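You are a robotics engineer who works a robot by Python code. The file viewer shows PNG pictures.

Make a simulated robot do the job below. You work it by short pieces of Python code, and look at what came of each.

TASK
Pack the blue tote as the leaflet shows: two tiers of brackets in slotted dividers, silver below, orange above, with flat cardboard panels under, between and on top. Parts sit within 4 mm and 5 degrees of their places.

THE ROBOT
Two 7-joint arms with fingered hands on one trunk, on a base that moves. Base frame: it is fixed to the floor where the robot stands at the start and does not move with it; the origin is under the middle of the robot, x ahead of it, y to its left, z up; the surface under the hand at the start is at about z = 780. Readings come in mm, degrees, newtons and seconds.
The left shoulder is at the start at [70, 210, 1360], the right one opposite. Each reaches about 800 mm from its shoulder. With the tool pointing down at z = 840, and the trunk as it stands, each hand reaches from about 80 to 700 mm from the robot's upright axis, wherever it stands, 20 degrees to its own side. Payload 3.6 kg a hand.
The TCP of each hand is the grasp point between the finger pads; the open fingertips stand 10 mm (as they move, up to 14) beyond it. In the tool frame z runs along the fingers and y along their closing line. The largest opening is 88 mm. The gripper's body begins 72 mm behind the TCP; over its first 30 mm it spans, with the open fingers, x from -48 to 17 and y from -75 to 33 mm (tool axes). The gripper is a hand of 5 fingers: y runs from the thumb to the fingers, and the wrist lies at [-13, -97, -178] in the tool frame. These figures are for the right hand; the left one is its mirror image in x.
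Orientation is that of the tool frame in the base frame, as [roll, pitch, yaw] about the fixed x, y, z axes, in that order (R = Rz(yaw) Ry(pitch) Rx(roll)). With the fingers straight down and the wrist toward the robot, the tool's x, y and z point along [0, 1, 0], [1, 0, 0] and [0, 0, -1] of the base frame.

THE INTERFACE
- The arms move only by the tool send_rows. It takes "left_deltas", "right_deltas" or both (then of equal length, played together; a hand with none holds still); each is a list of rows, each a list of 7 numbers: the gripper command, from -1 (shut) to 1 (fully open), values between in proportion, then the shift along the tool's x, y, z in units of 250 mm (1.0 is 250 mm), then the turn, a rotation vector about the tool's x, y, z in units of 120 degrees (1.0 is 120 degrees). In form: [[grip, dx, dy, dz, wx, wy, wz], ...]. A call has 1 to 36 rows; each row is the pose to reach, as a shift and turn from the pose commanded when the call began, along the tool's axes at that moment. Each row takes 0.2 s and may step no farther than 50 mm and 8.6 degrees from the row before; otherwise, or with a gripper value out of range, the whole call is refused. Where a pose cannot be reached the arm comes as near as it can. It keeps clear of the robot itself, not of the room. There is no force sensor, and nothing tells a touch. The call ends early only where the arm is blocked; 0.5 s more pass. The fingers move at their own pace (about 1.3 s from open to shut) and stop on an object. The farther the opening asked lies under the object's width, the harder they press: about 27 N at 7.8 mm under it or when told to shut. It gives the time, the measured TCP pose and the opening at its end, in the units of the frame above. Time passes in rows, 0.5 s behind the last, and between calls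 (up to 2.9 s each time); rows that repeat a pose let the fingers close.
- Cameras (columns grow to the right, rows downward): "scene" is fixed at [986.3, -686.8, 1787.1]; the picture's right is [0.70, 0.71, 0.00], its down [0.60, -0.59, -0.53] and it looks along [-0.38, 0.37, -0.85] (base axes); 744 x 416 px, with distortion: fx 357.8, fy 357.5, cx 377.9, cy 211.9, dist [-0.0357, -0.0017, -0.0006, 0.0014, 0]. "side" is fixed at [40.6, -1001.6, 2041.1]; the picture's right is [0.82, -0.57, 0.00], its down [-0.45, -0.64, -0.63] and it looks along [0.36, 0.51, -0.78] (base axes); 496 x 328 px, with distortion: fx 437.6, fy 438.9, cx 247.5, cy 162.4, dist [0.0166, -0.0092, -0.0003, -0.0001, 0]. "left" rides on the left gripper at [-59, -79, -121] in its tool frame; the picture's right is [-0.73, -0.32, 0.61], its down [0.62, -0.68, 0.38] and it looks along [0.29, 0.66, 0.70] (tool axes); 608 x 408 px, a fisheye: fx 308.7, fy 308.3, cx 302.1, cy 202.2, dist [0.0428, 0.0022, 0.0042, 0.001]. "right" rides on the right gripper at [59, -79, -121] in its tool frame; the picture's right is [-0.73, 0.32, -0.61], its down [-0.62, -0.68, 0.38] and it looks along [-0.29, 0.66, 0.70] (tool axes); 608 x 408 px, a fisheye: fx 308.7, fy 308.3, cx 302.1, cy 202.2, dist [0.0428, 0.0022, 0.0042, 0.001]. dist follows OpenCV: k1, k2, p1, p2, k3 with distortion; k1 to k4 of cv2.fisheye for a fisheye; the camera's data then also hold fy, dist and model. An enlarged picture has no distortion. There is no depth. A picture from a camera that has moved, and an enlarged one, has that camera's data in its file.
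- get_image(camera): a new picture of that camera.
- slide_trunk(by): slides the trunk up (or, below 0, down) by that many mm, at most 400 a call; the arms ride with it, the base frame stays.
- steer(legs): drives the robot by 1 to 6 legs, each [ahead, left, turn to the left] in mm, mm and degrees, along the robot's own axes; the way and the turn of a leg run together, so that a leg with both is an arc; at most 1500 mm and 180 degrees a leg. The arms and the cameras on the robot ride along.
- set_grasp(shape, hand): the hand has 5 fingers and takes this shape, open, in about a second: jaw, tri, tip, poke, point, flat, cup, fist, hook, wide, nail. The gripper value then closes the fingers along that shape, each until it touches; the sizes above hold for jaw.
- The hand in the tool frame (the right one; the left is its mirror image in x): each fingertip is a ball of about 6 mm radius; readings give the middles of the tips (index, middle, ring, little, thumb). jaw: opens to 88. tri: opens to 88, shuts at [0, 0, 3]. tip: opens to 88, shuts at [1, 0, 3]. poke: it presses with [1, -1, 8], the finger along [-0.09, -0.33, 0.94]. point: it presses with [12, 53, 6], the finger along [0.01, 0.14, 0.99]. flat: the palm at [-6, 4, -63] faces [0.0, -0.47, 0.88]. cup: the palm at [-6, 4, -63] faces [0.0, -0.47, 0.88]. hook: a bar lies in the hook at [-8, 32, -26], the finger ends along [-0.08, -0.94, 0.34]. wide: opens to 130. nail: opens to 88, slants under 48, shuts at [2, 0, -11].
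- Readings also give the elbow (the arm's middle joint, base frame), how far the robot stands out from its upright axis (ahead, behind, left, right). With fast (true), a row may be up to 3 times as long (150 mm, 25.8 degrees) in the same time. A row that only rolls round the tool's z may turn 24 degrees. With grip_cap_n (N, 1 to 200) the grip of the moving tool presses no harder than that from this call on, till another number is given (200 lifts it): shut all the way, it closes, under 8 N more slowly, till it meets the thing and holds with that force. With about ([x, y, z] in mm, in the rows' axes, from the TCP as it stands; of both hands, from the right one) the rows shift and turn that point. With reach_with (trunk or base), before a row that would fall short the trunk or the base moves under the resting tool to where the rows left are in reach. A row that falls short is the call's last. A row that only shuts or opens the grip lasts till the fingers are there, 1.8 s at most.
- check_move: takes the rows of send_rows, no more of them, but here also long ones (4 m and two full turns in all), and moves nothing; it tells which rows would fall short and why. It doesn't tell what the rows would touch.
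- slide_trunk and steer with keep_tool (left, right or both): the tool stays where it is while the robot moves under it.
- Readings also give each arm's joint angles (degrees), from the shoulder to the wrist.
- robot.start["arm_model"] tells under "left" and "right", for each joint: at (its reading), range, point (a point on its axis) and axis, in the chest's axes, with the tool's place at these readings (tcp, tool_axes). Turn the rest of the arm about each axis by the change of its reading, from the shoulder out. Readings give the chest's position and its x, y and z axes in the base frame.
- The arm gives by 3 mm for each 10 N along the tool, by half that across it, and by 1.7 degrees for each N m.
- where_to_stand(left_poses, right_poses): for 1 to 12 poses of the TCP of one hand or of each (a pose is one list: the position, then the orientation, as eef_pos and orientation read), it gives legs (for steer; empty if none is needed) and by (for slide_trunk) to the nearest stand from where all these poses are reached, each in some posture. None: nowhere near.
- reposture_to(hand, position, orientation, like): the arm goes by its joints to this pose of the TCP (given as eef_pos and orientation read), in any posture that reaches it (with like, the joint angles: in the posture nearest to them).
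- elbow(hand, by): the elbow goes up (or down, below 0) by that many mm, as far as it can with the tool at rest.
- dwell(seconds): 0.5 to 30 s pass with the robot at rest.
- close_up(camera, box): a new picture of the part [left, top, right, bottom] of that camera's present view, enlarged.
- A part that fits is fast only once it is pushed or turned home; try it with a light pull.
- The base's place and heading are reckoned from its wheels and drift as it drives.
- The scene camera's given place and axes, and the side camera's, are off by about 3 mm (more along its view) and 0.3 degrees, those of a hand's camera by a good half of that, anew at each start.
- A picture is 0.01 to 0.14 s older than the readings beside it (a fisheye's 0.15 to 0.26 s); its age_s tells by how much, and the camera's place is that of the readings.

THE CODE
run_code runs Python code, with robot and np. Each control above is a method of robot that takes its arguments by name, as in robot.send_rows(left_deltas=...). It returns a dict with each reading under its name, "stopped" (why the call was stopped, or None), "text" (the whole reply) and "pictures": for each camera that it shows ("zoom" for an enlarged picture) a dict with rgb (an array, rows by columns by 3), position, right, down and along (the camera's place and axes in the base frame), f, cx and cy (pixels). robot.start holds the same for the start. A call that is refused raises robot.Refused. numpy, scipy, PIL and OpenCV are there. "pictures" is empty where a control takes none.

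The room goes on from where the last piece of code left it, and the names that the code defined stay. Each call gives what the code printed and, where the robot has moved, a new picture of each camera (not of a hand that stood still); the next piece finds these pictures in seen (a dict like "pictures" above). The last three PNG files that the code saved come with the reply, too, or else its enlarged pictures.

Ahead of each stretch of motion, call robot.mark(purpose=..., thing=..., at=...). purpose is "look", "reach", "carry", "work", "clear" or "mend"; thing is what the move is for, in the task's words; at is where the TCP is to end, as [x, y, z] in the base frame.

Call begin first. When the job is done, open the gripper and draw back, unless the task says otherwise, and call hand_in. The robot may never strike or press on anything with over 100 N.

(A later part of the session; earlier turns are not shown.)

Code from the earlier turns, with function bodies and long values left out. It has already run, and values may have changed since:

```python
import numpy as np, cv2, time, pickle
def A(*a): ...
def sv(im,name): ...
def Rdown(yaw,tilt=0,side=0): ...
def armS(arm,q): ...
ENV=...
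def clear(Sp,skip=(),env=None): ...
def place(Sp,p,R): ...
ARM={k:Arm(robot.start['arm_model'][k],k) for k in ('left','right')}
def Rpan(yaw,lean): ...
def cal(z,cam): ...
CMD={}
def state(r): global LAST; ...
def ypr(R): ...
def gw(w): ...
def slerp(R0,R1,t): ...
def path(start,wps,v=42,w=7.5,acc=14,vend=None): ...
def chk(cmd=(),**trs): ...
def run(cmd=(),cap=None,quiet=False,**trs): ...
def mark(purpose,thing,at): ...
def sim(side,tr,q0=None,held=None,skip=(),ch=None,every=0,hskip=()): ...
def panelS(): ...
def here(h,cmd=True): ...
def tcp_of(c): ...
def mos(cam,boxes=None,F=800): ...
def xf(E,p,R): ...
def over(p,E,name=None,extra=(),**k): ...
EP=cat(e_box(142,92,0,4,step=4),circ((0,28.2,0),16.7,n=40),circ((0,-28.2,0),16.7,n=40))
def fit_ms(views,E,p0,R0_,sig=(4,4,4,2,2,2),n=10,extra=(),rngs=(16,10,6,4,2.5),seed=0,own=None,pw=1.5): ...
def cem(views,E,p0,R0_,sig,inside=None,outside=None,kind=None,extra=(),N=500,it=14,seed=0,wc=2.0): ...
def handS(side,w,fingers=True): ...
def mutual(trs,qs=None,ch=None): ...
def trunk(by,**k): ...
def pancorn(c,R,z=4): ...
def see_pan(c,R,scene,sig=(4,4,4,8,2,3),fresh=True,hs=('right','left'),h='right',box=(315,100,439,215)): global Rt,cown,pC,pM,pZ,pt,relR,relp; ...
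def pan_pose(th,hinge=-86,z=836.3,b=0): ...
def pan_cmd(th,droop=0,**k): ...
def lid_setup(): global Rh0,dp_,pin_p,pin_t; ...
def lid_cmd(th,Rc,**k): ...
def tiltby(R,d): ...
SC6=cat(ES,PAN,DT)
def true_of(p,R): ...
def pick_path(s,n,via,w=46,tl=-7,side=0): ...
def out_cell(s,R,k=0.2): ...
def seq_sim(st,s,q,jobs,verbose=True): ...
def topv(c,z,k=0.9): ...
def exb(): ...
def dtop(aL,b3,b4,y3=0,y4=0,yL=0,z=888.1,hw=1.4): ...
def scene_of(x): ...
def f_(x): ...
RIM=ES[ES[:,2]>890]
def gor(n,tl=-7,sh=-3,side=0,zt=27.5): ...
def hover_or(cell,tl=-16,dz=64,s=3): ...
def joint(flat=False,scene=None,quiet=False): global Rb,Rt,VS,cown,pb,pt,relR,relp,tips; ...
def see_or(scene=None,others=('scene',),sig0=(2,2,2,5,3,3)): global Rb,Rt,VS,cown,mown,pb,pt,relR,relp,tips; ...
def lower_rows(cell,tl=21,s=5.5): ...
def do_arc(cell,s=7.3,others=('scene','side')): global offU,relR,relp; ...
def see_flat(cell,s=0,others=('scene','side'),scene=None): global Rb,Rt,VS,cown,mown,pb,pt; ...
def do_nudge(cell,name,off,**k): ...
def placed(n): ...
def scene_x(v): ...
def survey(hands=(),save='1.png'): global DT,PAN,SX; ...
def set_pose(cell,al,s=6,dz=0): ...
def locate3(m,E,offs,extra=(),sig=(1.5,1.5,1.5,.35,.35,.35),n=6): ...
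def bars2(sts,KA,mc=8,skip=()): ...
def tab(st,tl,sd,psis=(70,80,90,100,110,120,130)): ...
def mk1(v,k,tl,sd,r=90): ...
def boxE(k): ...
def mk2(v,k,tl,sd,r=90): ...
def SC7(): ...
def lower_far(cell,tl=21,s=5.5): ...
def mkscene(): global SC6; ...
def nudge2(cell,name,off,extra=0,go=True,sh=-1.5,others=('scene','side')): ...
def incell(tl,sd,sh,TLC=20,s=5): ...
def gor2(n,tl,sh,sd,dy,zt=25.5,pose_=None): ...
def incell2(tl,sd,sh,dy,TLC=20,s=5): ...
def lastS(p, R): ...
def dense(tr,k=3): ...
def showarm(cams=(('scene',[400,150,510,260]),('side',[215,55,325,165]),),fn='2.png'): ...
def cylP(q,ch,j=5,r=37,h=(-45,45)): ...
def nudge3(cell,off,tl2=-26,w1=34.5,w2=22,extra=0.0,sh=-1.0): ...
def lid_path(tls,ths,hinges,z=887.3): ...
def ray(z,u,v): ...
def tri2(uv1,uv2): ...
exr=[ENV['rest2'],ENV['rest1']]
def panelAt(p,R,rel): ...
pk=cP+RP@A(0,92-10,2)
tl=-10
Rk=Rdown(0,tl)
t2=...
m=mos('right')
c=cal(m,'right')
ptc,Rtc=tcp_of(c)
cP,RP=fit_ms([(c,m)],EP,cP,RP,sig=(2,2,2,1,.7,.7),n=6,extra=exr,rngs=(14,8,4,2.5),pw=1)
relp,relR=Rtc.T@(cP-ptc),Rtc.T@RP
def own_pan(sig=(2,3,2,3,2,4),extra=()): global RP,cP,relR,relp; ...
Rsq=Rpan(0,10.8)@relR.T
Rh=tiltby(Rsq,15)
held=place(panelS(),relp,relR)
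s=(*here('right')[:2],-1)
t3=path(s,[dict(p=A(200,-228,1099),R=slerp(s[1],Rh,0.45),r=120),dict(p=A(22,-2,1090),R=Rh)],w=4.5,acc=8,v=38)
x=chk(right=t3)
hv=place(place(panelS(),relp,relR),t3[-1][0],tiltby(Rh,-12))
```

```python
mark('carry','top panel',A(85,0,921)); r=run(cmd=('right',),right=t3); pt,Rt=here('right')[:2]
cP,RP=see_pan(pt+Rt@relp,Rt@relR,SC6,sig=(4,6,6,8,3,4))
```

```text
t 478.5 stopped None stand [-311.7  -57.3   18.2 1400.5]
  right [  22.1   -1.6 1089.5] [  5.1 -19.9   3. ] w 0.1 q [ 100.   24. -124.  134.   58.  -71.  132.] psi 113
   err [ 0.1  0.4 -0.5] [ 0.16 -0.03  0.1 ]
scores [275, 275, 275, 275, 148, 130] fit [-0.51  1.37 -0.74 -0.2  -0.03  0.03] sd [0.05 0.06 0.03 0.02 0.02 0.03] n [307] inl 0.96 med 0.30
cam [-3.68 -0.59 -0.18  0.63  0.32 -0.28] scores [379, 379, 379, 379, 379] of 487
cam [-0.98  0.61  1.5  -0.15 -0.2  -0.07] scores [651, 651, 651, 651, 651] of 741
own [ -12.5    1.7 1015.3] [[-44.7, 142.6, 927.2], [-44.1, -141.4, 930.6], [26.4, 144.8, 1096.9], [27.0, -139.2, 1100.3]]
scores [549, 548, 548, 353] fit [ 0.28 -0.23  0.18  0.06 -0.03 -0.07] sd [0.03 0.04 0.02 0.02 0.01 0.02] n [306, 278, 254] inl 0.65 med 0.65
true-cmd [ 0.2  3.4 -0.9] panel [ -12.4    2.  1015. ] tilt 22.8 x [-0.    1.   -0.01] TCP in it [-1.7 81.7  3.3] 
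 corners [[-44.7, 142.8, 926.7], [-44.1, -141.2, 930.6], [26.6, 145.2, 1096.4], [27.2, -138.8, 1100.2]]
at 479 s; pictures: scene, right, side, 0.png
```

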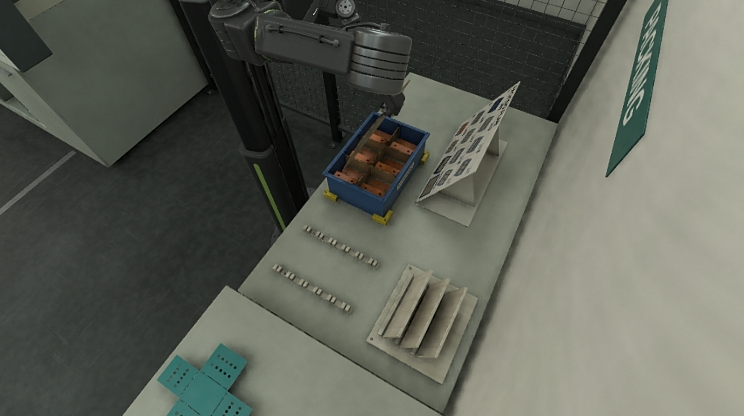

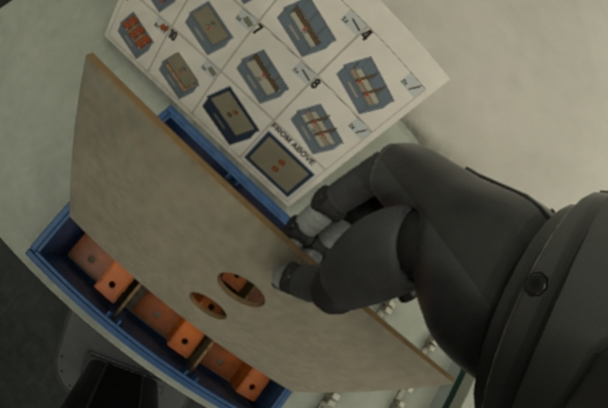

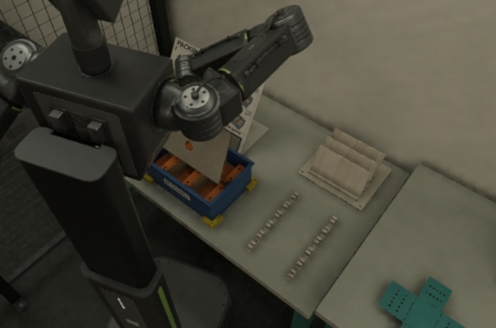

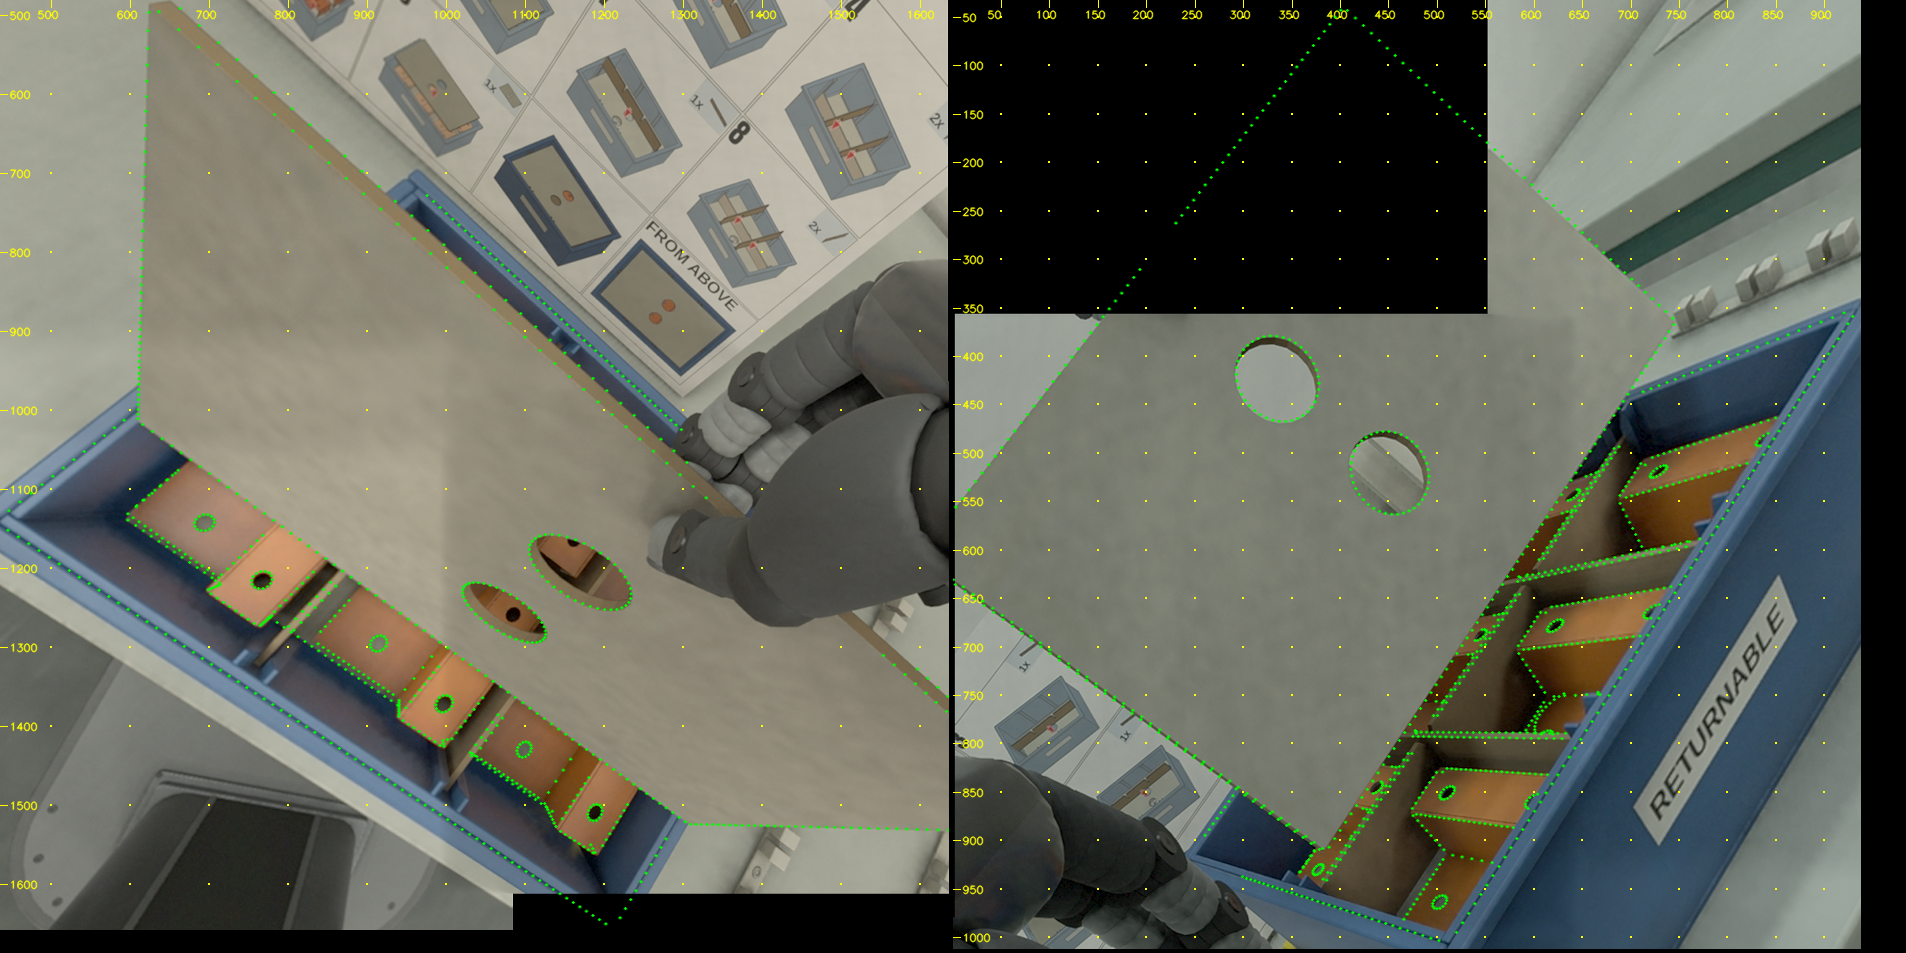

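```python
pe,Re=pan_cmd(34,droop=2.2,hinge=-87,z=892.5,b=0); print(pe,ypr(Re)); s=(*here('right')[:2],-1)
t=path(s,[dict(p=pe+A(0,0,12),R=slerp(s[1],Re,0.92),v=16,r=10),dict(p=pe,R=Re,v=8)],w=3.2,acc=6); held=place(panelS(),relp,relR)
sim('right',t,held=held,every=1); x=chk(right=t)
for i,(p,R,g) in enumerate(t):
    p_,R_=true_of(p,R); R_=tiltby(R_,-2.2*(i+1)/len(t)); print(pancorn(p_+R_@relp,R_@relR).round(1)[:2].tolist())
```

```text
[   9.3    -5.06 1037.84] [  5.76 -33.18   5.16]
right 13 rows arm (284.5, 'leaf')@12 self (103.7, 'chest')@0 hand (138.0, 'L2')@12 held (-2.9, 'rib3')@12 short 0.0 psi [112, 112, 112, 112, 112, 111, 111] end [  92.   27. -127.  124.   63.  -58.  121.]
    0 [  22.   -2. 1089.] ((324.0, 'wall'), (103.7, 'chest'), (190.3, 'toteF'), (28.6, 'toteL')) [  99.   24. -125.  133.   59.  -70.  131.]
    1 [  21.   -2. 1086.] ((323.7, 'wall'), (105.5, 'chest'), (187.5, 'L2'), (27.0, 'toteL')) [  99.   25. -125.  132.   59.  -69.  130.]
    2 [  19.   -3. 1082.] ((323.3, 'wall'), (108.0, 'chest'), (183.4, 'L2'), (25.1, 'toteL')) [  98.   25. -125.  132.   59.  -68.  129.]
    3 [  18.   -3. 1078.] ((323.0, 'wall'), (110.4, 'chest'), (179.2, 'L2'), (23.2, 'toteL')) [  98.   25. -125.  131.   60.  -67.  129.]
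    4 [  17.   -3. 1074.] ((322.7, 'wall'), (113.0, 'chest'), (175.1, 'L2'), (21.4, 'toteL')) [  97.   26. -125.  130.   60.  -66.  128.]
    5 [  16.   -4. 1070.] ((321.5, 'leaf'), (115.4, 'chest'), (170.9, 'L2'), (19.5, 'toteR')) [  97.   26. -125.  130.   60.  -65.  127.]
    6 [  14.   -4. 1066.] ((316.4, 'leaf'), (117.9, 'chest'), (166.8, 'L2'), (17.4, 'toteR')) [  96.   26. -126.  129.   61.  -64.  126.]
    7 [  13.   -4. 1062.] ((311.2, 'leaf'), (120.5, 'chest'), (162.6, 'L2'), (15.3, 'toteR')) [  96.   27. -126.  128.   62.  -62.  125.]
    8 [  12.   -4. 1058.] ((306.0, 'leaf'), (123.0, 'chest'), (158.5, 'L2'), (13.3, 'toteR')) [  95.   27. -126.  128.   62.  -61.  124.]
    9 [  11.   -5. 1054.] ((300.7, 'leaf'), (125.6, 'chest'), (154.4, 'L2'), (10.7, 'rib4')) [  94.   27. -126.  127.   63.  -60.  123.]
    10 [  10.   -5. 1049.] ((294.8, 'leaf'), (128.5, 'chest'), (149.3, 'L2'), (6.6, 'rib4')) [  94.   27. -126.  126.   63.  -59.  122.]
    11 [   9.   -5. 1042.] ((288.1, 'leaf'), (131.5, 'chest'), (142.1, 'L2'), (0.6, 'rib4')) [  93.   27. -127.  125.   63.  -58.  121.]
    12 [   9.   -5. 1038.] ((284.5, 'leaf'), (133.1, 'chest'), (138.0, 'L2'), (-2.9, 'rib3')) [  92.   27. -127.  124.   63.  -58.  121.]
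check(13 rows): every row is in reach
[[-45.9, 142.7, 925.7], [-45.4, -141.2, 929.3]]
[[-48.9, 142.7, 923.7], [-48.4, -141.3, 927.1]]
[[-53.0, 142.6, 921.3], [-52.5, -141.4, 924.3]]
[[-57.1, 142.5, 918.8], [-56.6, -141.5, 921.6]]
[[-61.1, 142.4, 916.4], [-60.7, -141.6, 918.8]]
[[-65.2, 142.3, 914.1], [-64.8, -141.7, 916.2]]
[[-69.2, 142.2, 911.8], [-68.9, -141.8, 913.5]]
[[-73.2, 142.1, 909.6], [-72.9, -141.9, 911.0]]
[[-77.1, 142.0, 907.4], [-76.9, -142.0, 908.4]]
[[-81.0, 141.9, 905.3], [-80.9, -142.1, 906.0]]
[[-84.7, 141.9, 902.2], [-84.6, -142.1, 902.5]]
[[-86.5, 141.9, 896.2], [-86.5, -142.1, 896.3]]
[[-87.0, 142.0, 892.5], [-87.0, -142.0, 892.5]]
at 479 s; pictures: scene, side
```

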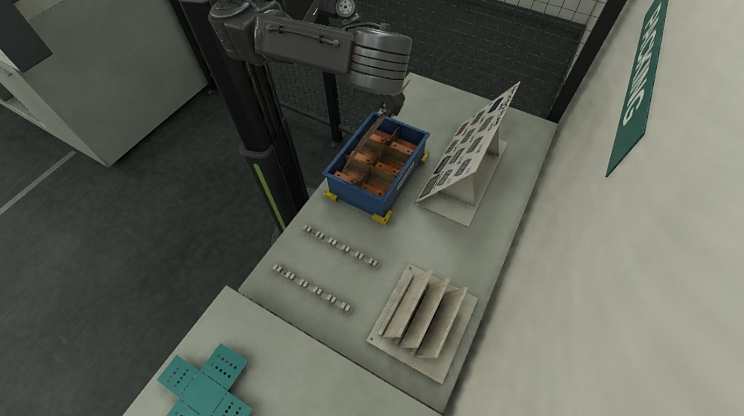

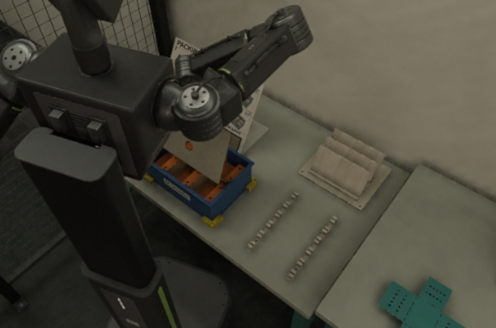

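```python
pe,Re=pan_cmd(34,droop=2.2,hinge=-84,z=892.5,b=0)
t=path(s,[dict(p=pe+A(0,0,12),R=slerp(s[1],Re,0.92),v=16,r=10),dict(p=pe,R=Re,v=8)],w=4,acc=6); print(len(t)); x=chk(right=t); assert 'every row is in reach' in x['text']
r=run(cmd=('right',),right=t); cP,RP=see_pan(*pan_pose(34,hinge=-84,z=892.5),SC6,sig=(2,2,3,2.5,1.5,1.5))
```

```text
11
check(11 rows): every row is in reach
t 481.2 stopped None stand [-311.7  -57.3   18.2 1399. ]
  right [  13.8   -3.8 1036.8] [  5.9 -33.1   5. ] w 0.1 q [  92.   27. -127.  124.   63.  -58.  121.] psi 112
   err [ 1.5  1.2 -1.1] [-0.11 -0.09  0.22]
scores [276, 276, 276, 276, 153, 142] fit [-0.77  1.28 -0.79 -0.14 -0.01  0.2 ] sd [0.05 0.07 0.03 0.02 0.02 0.03] n [310] inl 0.95 med 0.28
cam [-1.59 -3.77  1.81  0.24  0.36 -0.37] scores [354, 354, 354, 354, 354] of 422
cam [-0.65  0.72  2.2  -0.15 -0.22 -0.09] scores [173, 173, 173, 173, 172] of 201
own [-30.4  -1.3 968.4] [[-74.7, 140.4, 887.1], [-75.3, -143.6, 888.7], [21.5, 141.0, 1043.9], [20.9, -143.0, 1045.5]]
scores [639, 639, 639, 633] fit [ 0.2  -0.13  0.09  0.05 -0.03 -0.08] sd [0.03 0.04 0.02 0.02 0.01 0.02] n [299, 299, 198] inl 0.86 med 0.43
true-cmd [ 3.4  2.8 -2. ] panel [-30.3  -1.1 968.2] tilt 31.6 x [ 0.    1.   -0.01] TCP in it [-1.6 81.7  3.8] 
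 corners [[-74.9, 140.4, 886.8], [-75.3, -143.6, 888.8], [21.5, 141.4, 1043.5], [21.0, -142.6, 1045.5]]
at 481 s; pictures: scene, right, side, 0.png
```

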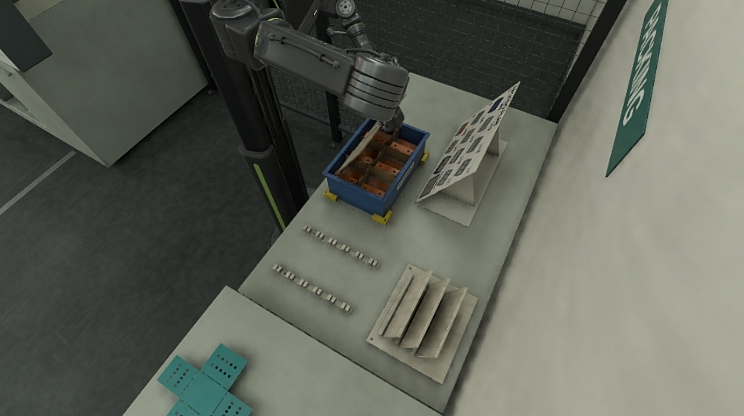

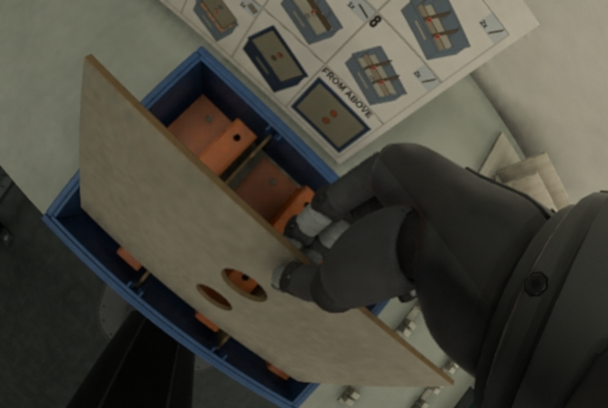

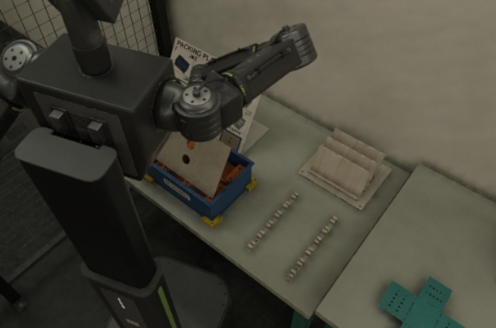

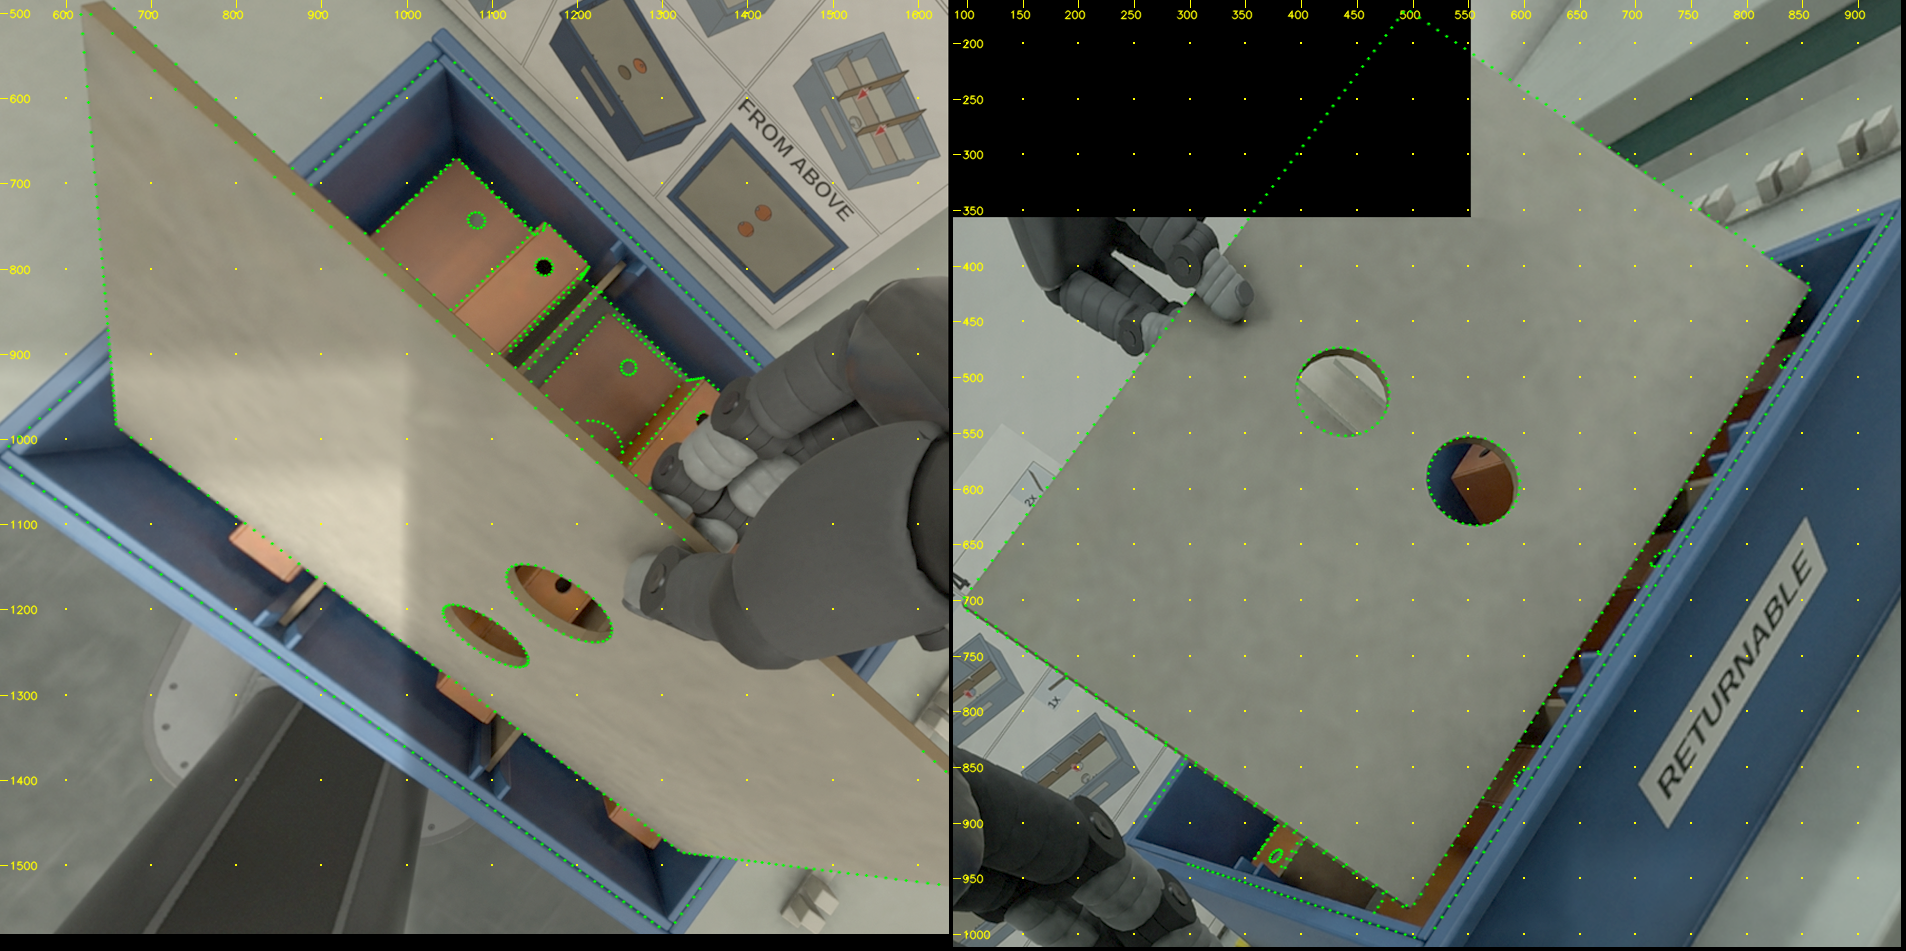

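```python
lid_setup(); print(pin_p,pin_t,dp_); Rc0=CMD['right'][1]; seq=[(31.6,0,-75.1,-1.2),(35,2,-75.3,-1.1),(40,5,-75.8,-1),(45,8,-77,-0.8),(50,10,-80,-0.4),(54,11,-84,0),(58,12,-88,0.2),(61,12.5,-90.3,0.2),(62.5,12.5,-91,0.2)]
t=[(*lid_cmd(th,tiltby(Rc0,d),hinge=hg,z=887.4,b=b_),-1) for th,d,hg,b_ in seq]; print((t[0][0]-CMD['right'][0]).round(1)); t=t[1:]
print([x[0].round(1).tolist() for x in t],ypr(t[-1][1])); sim('right',t); x=chk(right=t); assert 'every row is in reach' in x['text']
mark('carry','top panel',A(85,0,921)); r=run(cmd=('right',),right=t); cP,RP=see_pan(*pan_pose(62.5,hinge=-91,z=887.3),SC6,sig=(2,3,2,2,1.5,1.5))
```

```text
[-1.47 78.67  2.  ] [ 0.16 -1.7   3.05] [ 3.35  2.82 -2.01]
[ 0.1 -0.5 -0.4]
[[20.8, -5.5, 1031.9], [32.2, -5.4, 1022.8], [42.2, -5.2, 1012.7], [49.4, -4.8, 1001.7], [52.9, -4.4, 992.3], [55.7, -4.2, 982.5], [58.0, -4.2, 974.8], [59.5, -4.2, 970.9]] [  6.89 -45.61   6.93]
right 8 rows arm (160.1, 'leaf')@7 self (150.1, 'chest')@0 hand (58.0, 'toteF')@7 held - short 0.0 psi [112, 113, 114, 114, 114, 114, 114, 114] end [  83.   27. -127.   99.   86.  -47.   88.]
check(8 rows): every row is in reach
t 483.4 stopped None stand [-311.7  -57.3   18.2 1401.1]
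  right [ 60.8  -4.6 971.2] [  6.9 -45.5   6.9] w 0.1 q [  83.   27. -127.   99.   85.  -47.   89.] psi 114
   err [ 1.3 -0.5  0.3] [-0.04 -0.12  0.02]
scores [243, 243, 243, 243, 159, 109] fit [ 0.2   1.05 -1.05 -0.34 -0.29 -0.05] sd [0.04 0.04 0.03 0.02 0.02 0.02] n [273] inl 0.96 med 0.21
cam [ 0.17 -2.4  -0.07  0.39  0.45 -0.16] scores [246, 246, 246, 246, 218] of 328
cam [-1.25  0.49  1.7  -0.15 -0.2  -0.08] scores [142, 142, 142, 142, 142] of 151
own [-10.6  -1.6 934.3] [[-90.1, 140.4, 888.1], [-90.1, -143.6, 887.8], [72.8, 140.3, 973.7], [72.7, -143.7, 973.5]]
scores [532, 532, 412, 389] fit [ 0.41 -0.75  0.86  0.33  0.05 -0.07] sd [0.03 0.04 0.03 0.02 0.02 0.02] n [236, 270, 165] inl 0.87 med 0.43
true-cmd [ 3.5  1.2 -0.5] panel [-10.8  -1.2 933.2] tilt 62.6 x [-0.  1.  0.] TCP in it [-1.8 82.6  1. ] 
 corners [[-90.8, 140.7, 887.4], [-90.5, -143.3, 887.2], [72.5, 140.9, 972.2], [72.9, -143.1, 971.9]]
at 483 s; pictures: scene, right, side, 0.png
```

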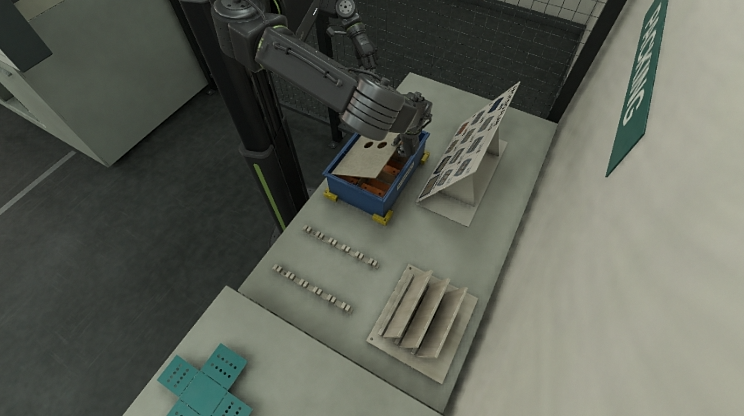

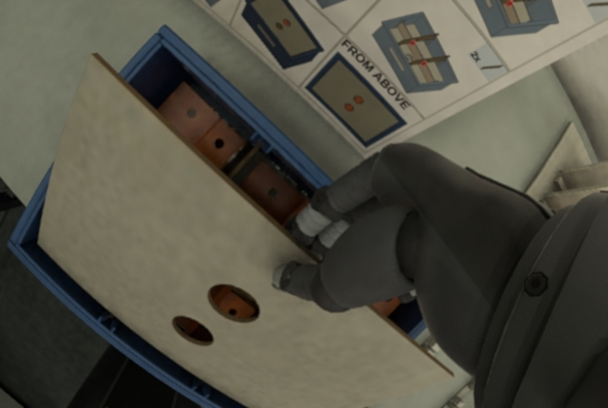

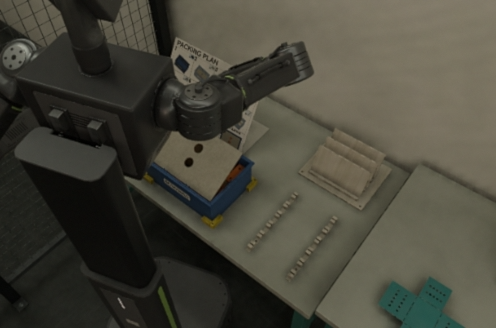

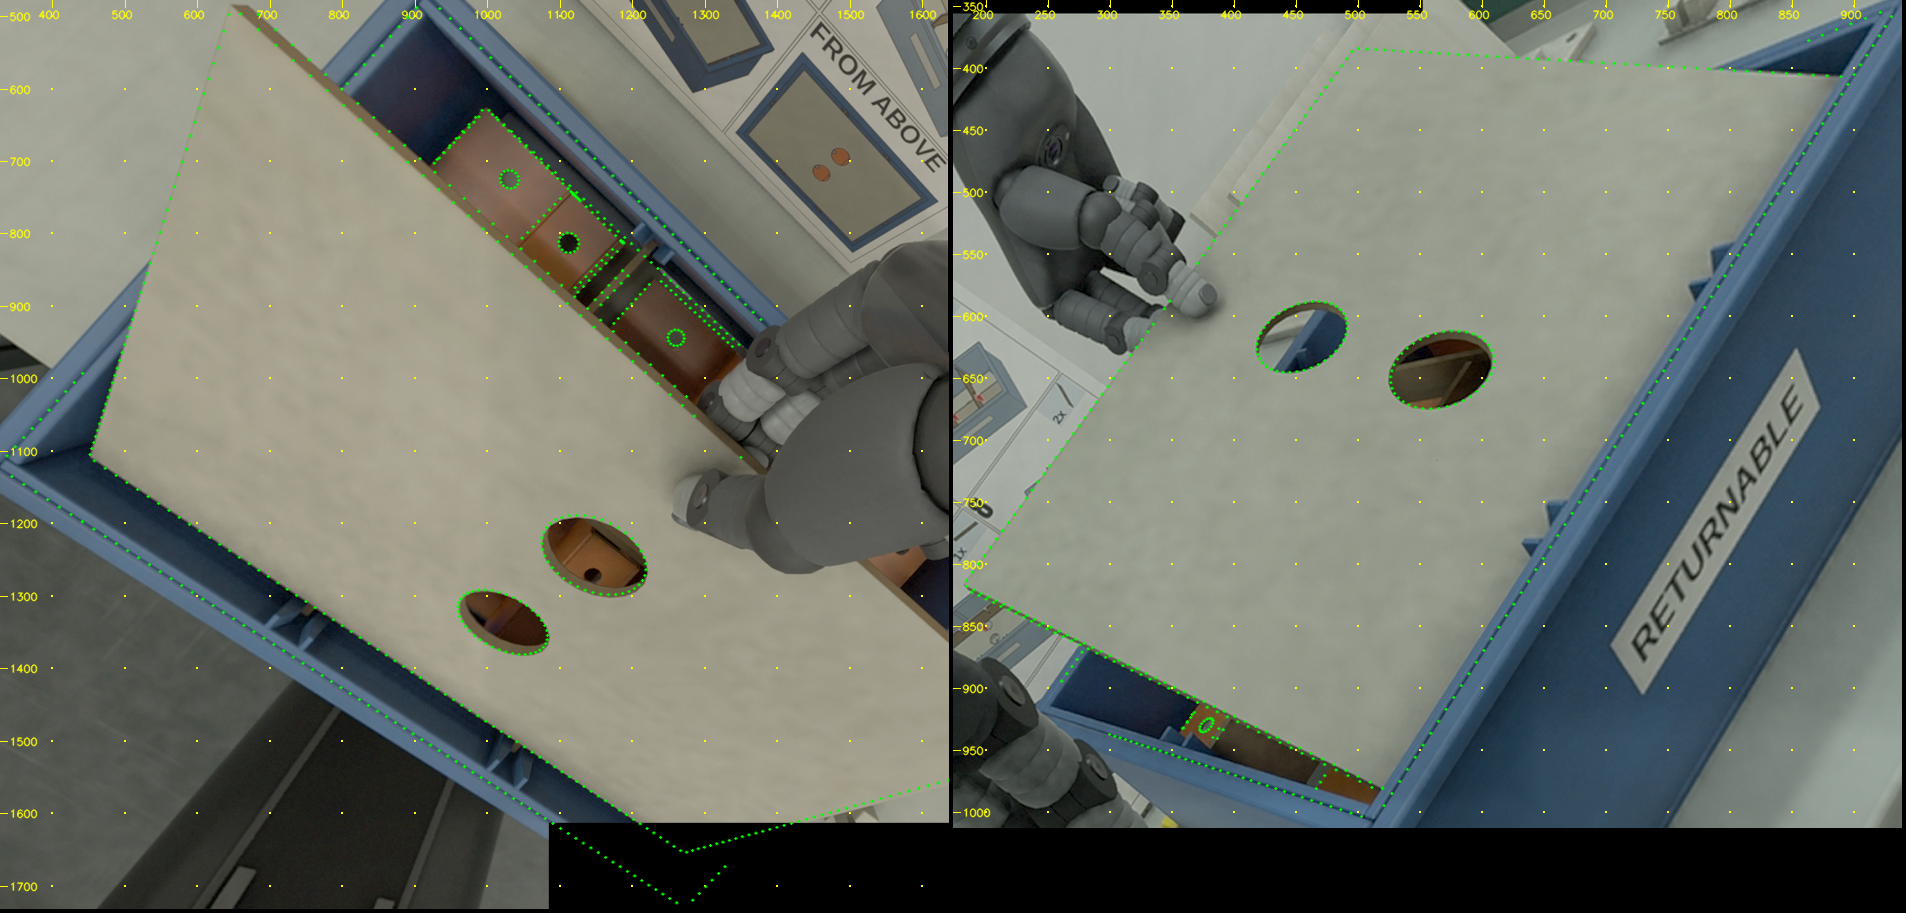

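```python
lid_setup(); print(pin_p,pin_t,dp_); Rc0=CMD['right'][1]; eT={k:ENV[k] for k in ('toteF','rib1','rib2','S3','S4','L2','leaf')}
for th in (76,78,80):
    for d in (0,3,6,9):
        p,R=lid_cmd(th,tiltby(Rc0,d),hinge=-92.8,z=887.3,b=0); p_,R_=true_of(p,R); upv=Rpan(0,th)[:,1]
        print(th,d,p.round(1),round(ypr(R)[1],1),'closed',clear(place(handS('right',3),p_,R_),env=eT),'open12',clear(place(handS('right',12),p_,R_),env=eT),'withdrawn',min(clear(place(handS('right',12),p_+upv*k,R_),env=eT) for k in (6,12,18,24)))
print(LAST['right_fingertips'],[(relR.T@(A(*x)-relp)).round(1).tolist() for x in np.array(LAST['right_fingertips'])[[0,1,4]]])
```

```text
[-1.74 79.75  2.  ] [-0.01  0.13  3.04] [ 3.48  1.21 -0.52]
76 0 [ 72.   -3.  933.5] -45.6 closed (19.1, 'toteF') open12 (16.3, 'toteF') withdrawn (17.2, 'toteF')
76 3 [ 72.1  -3.  933.4] -48.6 closed (17.6, 'toteF') open12 (14.9, 'toteF') withdrawn (16.2, 'toteF')
76 6 [ 72.2  -3.  933.3] -51.6 closed (15.6, 'toteF') open12 (13.4, 'toteF') withdrawn (15.0, 'toteF')
76 9 [ 72.3  -3.  933.2] -54.5 closed (13.4, 'toteF') open12 (11.3, 'toteF') withdrawn (13.1, 'toteF')
78 0 [ 73.4  -3.  927.7] -45.6 closed (13.1, 'toteF') open12 (10.4, 'toteF') withdrawn (11.1, 'toteF')
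78 3 [ 73.5  -3.  927.6] -48.6 closed (11.8, 'toteF') open12 (9.1, 'toteF') withdrawn (10.2, 'toteF')
78 6 [ 73.6  -3.  927.5] -51.6 closed (9.9, 'toteF') open12 (7.6, 'toteF') withdrawn (8.9, 'toteF')
78 9 [ 73.7  -3.  927.4] -54.5 closed (7.9, 'toteF') open12 (5.6, 'toteF') withdrawn (7.3, 'toteF')
80 0 [ 74.6  -3.  921.8] -45.6 closed (7.1, 'toteF') open12 (4.4, 'toteF') withdrawn (4.9, 'toteF')
80 3 [ 74.7  -3.  921.7] -48.6 closed (5.9, 'toteF') open12 (3.2, 'toteF') withdrawn (4.1, 'toteF')
80 6 [ 74.8  -3.  921.6] -51.6 closed (4.0, 'toteF') open12 (1.7, 'toteF') withdrawn (2.8, 'toteF')
80 9 [ 74.9  -3.  921.5] -54.5 closed (2.1, 'toteF') open12 (-0.1, 'toteF') withdrawn (1.3, 'toteF')
[[6.9, 5.9, 4.5], [-6.6, 6.2, 3.4], [-20.7, -3.4, -55.4], [-31.4, -5.7, -59.1], [0.3, -7.0, 2.4]] [[5.7, 80.1, 7.3], [-7.8, 81.2, 8.5], [-2.1, 78.3, -5.0]]
at 483 s; pictures: none, as the robot has not moved
```

```python
seq=[(65.5,1.5,-91.2,-0.5),(69.5,3,-91.9,0.1),(73.5,4.5,-92.5,0.2),(76.8,5.7,-92.8,0.2),(78.4,6,-92.8,0.2)]
t=[(*lid_cmd(th,tiltby(Rc0,d),hinge=hg,z=887.3,b=b_),-1) for th,d,hg,b_ in seq]; print([x[0].round(1).tolist() for x in t],ypr(t[-1][1])); sim('right',t); x=chk(right=t); assert 'every row is in reach' in x['text']
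r=run(cmd=('right',),right=t); cP,RP=see_pan(*pan_pose(78.4,hinge=-92.8,z=887.3),RIM,sig=(1.5,2,2,1.5,1,1))
```

```text
[[62.9, -3.5, 963.0], [67.0, -2.9, 952.0], [70.4, -2.8, 940.6], [72.8, -2.8, 931.0], [73.9, -2.8, 926.3]] [  7.76 -51.56   8.09]
right 5 rows arm (104.5, 'leaf')@4 self (162.5, 'chest')@4 hand (9.4, 'toteF')@4 held - short 0.1 psi [114, 113, 113, 113, 113] end [  74.   24. -124.   83.   97.  -47.   71.]
check(5 rows): every row is in reach
t 485.0 stopped None stand [-311.7  -57.3   18.2 1401.2]
  right [ 73.6  -1.6 926.8] [  8.2 -51.8   8.3] w 0.1 q [  73.   24. -123.   83.   97.  -48.   71.] psi 112
   err [-0.3  1.3  0.4] [0.07 0.27 0.27]
scores [212, 212, 212, 212, 155, 103] fit [-0.29  0.41 -0.72 -0.33 -0.02  0.2 ] sd [0.04 0.04 0.04 0.02 0.02 0.02] n [245] inl 0.90 med 0.21
cam [ 0.86 -3.53 -0.19  0.06 -0.23 -0.37] scores [116, 116, 116, 116, 116] of 152
cam [-1.21  0.19  1.87 -0.18 -0.2  -0.06] scores [123, 123, 123, 110, 110] of 127
own [ -3.2  -0.1 910.4] [[-93.8, 141.1, 888.2], [-91.1, -142.9, 887.4], [86.4, 142.7, 925.5], [89.1, -141.3, 924.7]]
scores [541, 541, 540, 375] fit [ 0.58 -0.23  0.48  0.23 -0.11 -0.17] sd [0.03 0.03 0.03 0.02 0.02 0.02] n [226, 258, 149] inl 0.89 med 0.24
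true-cmd [ 2.9  2.2 -0.7] panel [ -3.3   0.5 909.9] tilt 78.5 x [-0.01  1.    0.  ] TCP in it [-2.1 81.6  0.5] 
 corners [[-94.3, 141.4, 887.7], [-91.0, -142.6, 887.6], [86.0, 143.5, 924.3], [89.3, -140.4, 924.2]]
at 485 s; pictures: scene, right, side, 0.png
```

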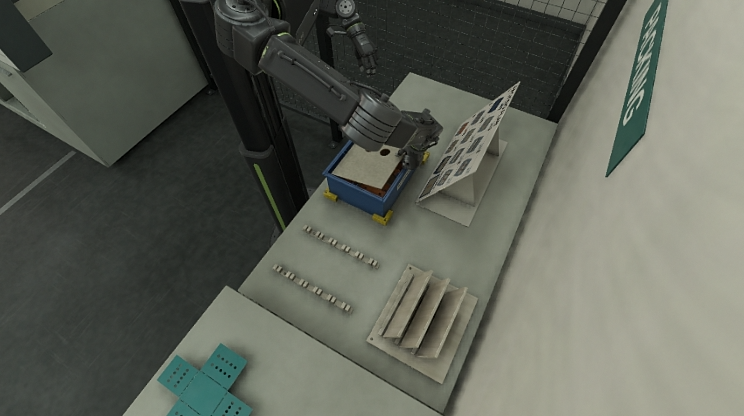

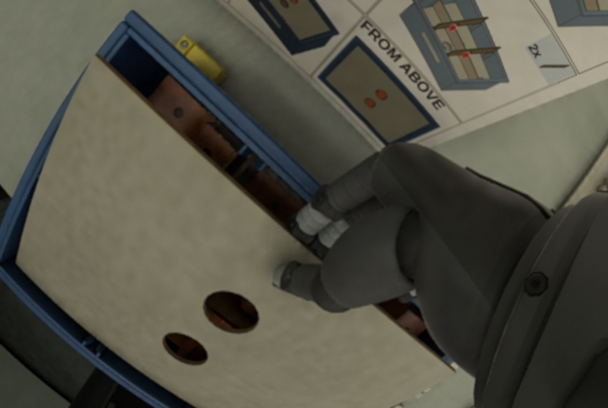

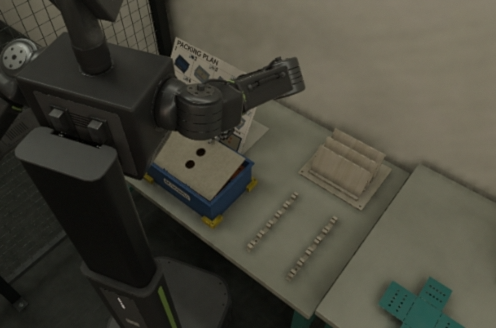

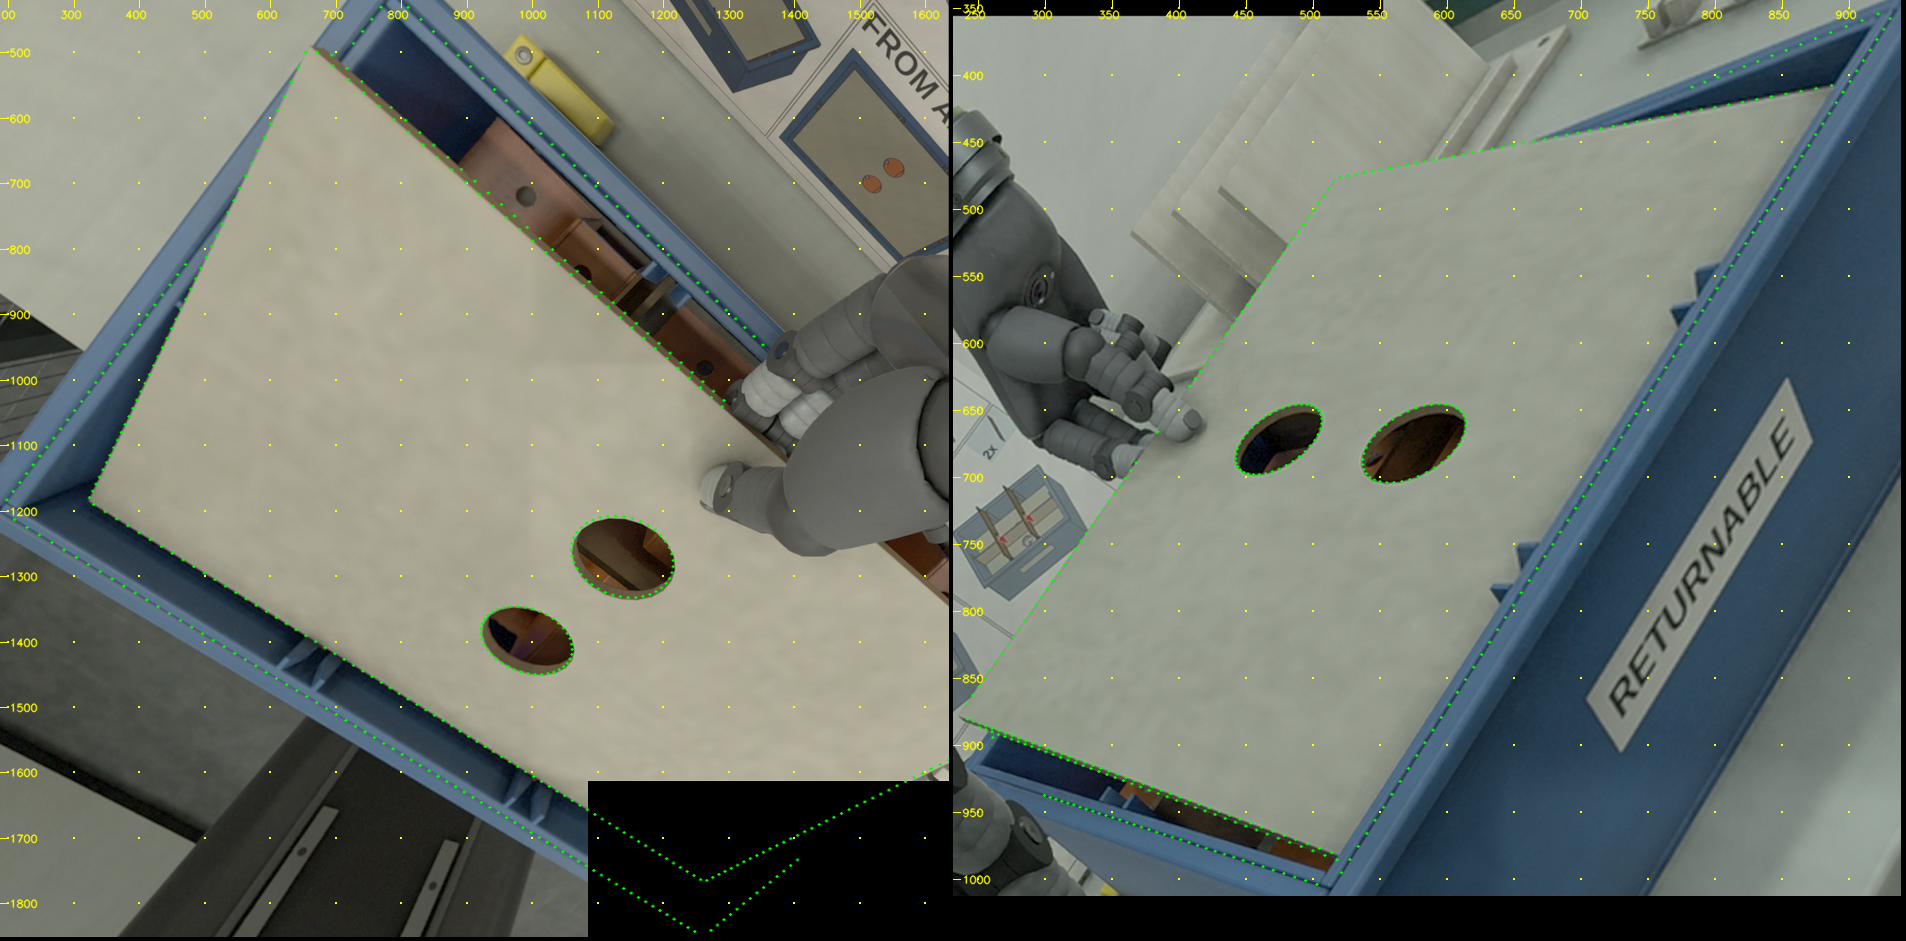

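```python
dp_=pt-CMD['right'][0]; dR=Rt@CMD['right'][1].T; Rc0=CMD['right'][1]; F0=pt+Rt@A(0.15,6.05,3.95); print(F0.round(1))
seq=[(6,4,0,(-0.5,0)),(13,10,2,(-1,0)),(20,17,7,(-1,-0.5)),(27,24,13,(-1,-1.5)),(33,31,19,(-0.5,-2.5)),(36,36,24,(0,-3)),(36,36,28,(3,-3.5)),(36,36,29,(9,-4)),(36,36,29,(16,-4.5)),(36,36,29,(23,-4.5)),(36,36,29,(28,-3.5))]
t=[]
for wg,wc,d,(da,dz) in seq:
    Rc=tiltby(Rc0,-d); Rtr=dR@Rc; F=F0+A(da,0,dz); p=F-Rtr@A(0,wg/2+6.1,3.7); t.append((p-dp_,Rc,gw(wc)))
    H=place(handS('right',wg),p,Rtr); fing=H[26:63]; thumb=H[63:77]; seg=np.vstack([np.linspace(fing[i],fing[i+1],6) for i in list(range(0,17))+list(range(18,36))]); rest=90
    for th in np.arange(74,90,0.1):
        c,R=pan_pose(th,hinge=-92.6,z=887.3); 
        if clear(seg,env={'p':(c+R@A(0,0,2),A(142,92,2),R)})[0]<0: rest=th; break
    c,R=pan_pose(rest,hinge=-92.6,z=887.3); print(wg,round(ypr(Rc)[1]),'F',F.round(1),'panel rests at',round(rest,1),'edge z',round(pancorn(c,R)[2,2],1),'thumb gap',clear(thumb,env={'p':(c+R@A(0,0,2),A(142,92,2),R)})[0],'tote',clear(H,env=eT))
sim('right',t); x=chk(right=t)
```

```text
[ 77.4   0.2 918.5]
6 -52 F [ 76.9   0.2 918.5] panel rests at 76.9 edge z 929.0 thumb gap -1.9 tote (9.3, 'toteF')
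Traceback (most recent call last):
  File "code382", line 6, in <module>
    H=place(handS('right',wg),p,Rtr); fing=H[26:63]; thumb=H[63:77]; seg=np.vstack([np.linspace(fing[i],fing[i+1],6) for i in list(range(0,17))+list(range(18,36))]); rest=90
            ~~~~~^^^^^^^^^^^^
  File "code119", line 8, in handS
    else: o+=[seg((-27,20,-67),(-25,17,-32),8),seg((-25,17,-32),(-22,-5,-40),7.5),seg((-41,12,-64),(-37,12,-38),7.5),seg((-37,12,-38),(-31,-7,-47),7)]
              ~~~^^^^^^^^^^^^^^^^^^^^^^^^^^^^^
TypeError: 'numpy.ndarray' object is not callable
at 485 s; pictures: none, as the robot has not moved
```

```python
def seg(a,b,r,*x):
    a,b=np.array(a,float),np.array(b,float); r0,r1=(r,r) if np.isscalar(r) else r; n=int(np.linalg.norm(b-a)/(0.72*min(r0,r1)))+2
    return np.c_[np.linspace(a,b,n),np.linspace(r0,r1,n)]
H=handS('right',46); print(H.shape,armS(ARM['right'],A(*LAST['right_joint angles'])).shape, H[-1], H[0])
p,R=lid_cmd(78,tiltby(CMD['right'][1],0),hinge=-92.8,z=887.3,b=0); print(clear(place(handS('right',3),*true_of(p,R)),env=eT))
def parts(w):
    H=handS('right',w); d=H[:,2]>-46
    return H[d&(H[:,1]>0)&(H[:,0]>-15)],H[d&(H[:,1]<0)&(H[:,0]>-10)]
t=[]
for wg,wc,d,(da,dz) in seq:
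    Rc=tiltby(Rc0,-d); Rtr=dR@Rc; F=F0+A(da,0,dz); p=F-Rtr@A(0,wg/2+6.1,3.7); t.append((p-dp_,Rc,gw(wc)))
    fi,thb=[place(x_,p,Rtr) for x_ in parts(wg)]; fi[:,3]-=1.0; rest=90
    for th in np.arange(72,90,0.1):
        c,R=pan_pose(th,hinge=-92.6,z=887.3)
        if clear(fi,env={'p':(c+R@A(0,0,2),A(142,92,2),R)})[0]<0: rest=th; break
    c,R=pan_pose(rest,hinge=-92.6,z=887.3); print(wg,round(ypr(Rc)[1]),'F',F.round(1),'panel rests at',round(rest,1),'edge z',round(pancorn(c,R)[2,2],1),'thumb gap',clear(thb,env={'p':(c+R@A(0,0,2),A(142,92,2),R)})[0],'tote',clear(place(handS('right',wg),p,Rtr),env=eT))
sim('right',t); x=chk(right=t)
```

```text
(121, 4) (26, 4) [  20.  -65. -130.    7.] [-27.  20. -67.   8.]
(9.3, 'toteF')
6 -52 F [ 76.9   0.2 918.5] panel rests at 77.2 edge z 928.1 thumb gap -1.0 tote (9.3, 'toteF')
13 -50 F [ 76.4   0.2 918.5] panel rests at 77.1 edge z 928.4 thumb gap 4.7 tote (11.5, 'toteF')
20 -45 F [ 76.4   0.2 918. ] panel rests at 76.7 edge z 929.6 thumb gap 8.0 tote (13.7, 'toteF')
27 -39 F [ 76.4   0.2 917. ] panel rests at 76.3 edge z 930.9 thumb gap 9.7 tote (15.7, 'toteF')
33 -33 F [ 76.9   0.2 916. ] panel rests at 75.8 edge z 932.4 thumb gap 9.2 tote (17.0, 'toteF')
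36 -28 F [ 77.4   0.2 915.5] panel rests at 75.3 edge z 934.0 thumb gap 6.6 tote (17.7, 'toteF')
36 -24 F [ 80.4   0.2 915. ] panel rests at 75.8 edge z 932.4 thumb gap 4.1 tote (16.4, 'toteF')
36 -23 F [ 86.4   0.2 914.5] panel rests at 77.7 edge z 926.5 thumb gap 6.2 tote (12.7, 'toteF')
36 -23 F [ 93.4   0.2 914. ] panel rests at 80.0 edge z 919.3 thumb gap 10.1 tote (8.3, 'toteF')
36 -23 F [100.4   0.2 914. ] panel rests at 90 edge z 887.3 thumb gap 35.5 tote (6.6, 'toteF')
36 -23 F [105.4   0.2 915. ] panel rests at 90 edge z 887.3 thumb gap 36.5 tote (7.6, 'toteF')
right 11 rows arm (107.7, 'leaf')@0 self (182.4, 'chest')@7 hand (7.7, 'toteF')@9 held - short 0.1 psi [112, 113, 115, 116, 116, 115, 114, 114, 115, 115, 116] end [  80.   22. -132.  103.   46.  -52.  122.]
check(11 rows): every row is in reach
at 485 s; pictures: scene, side
```

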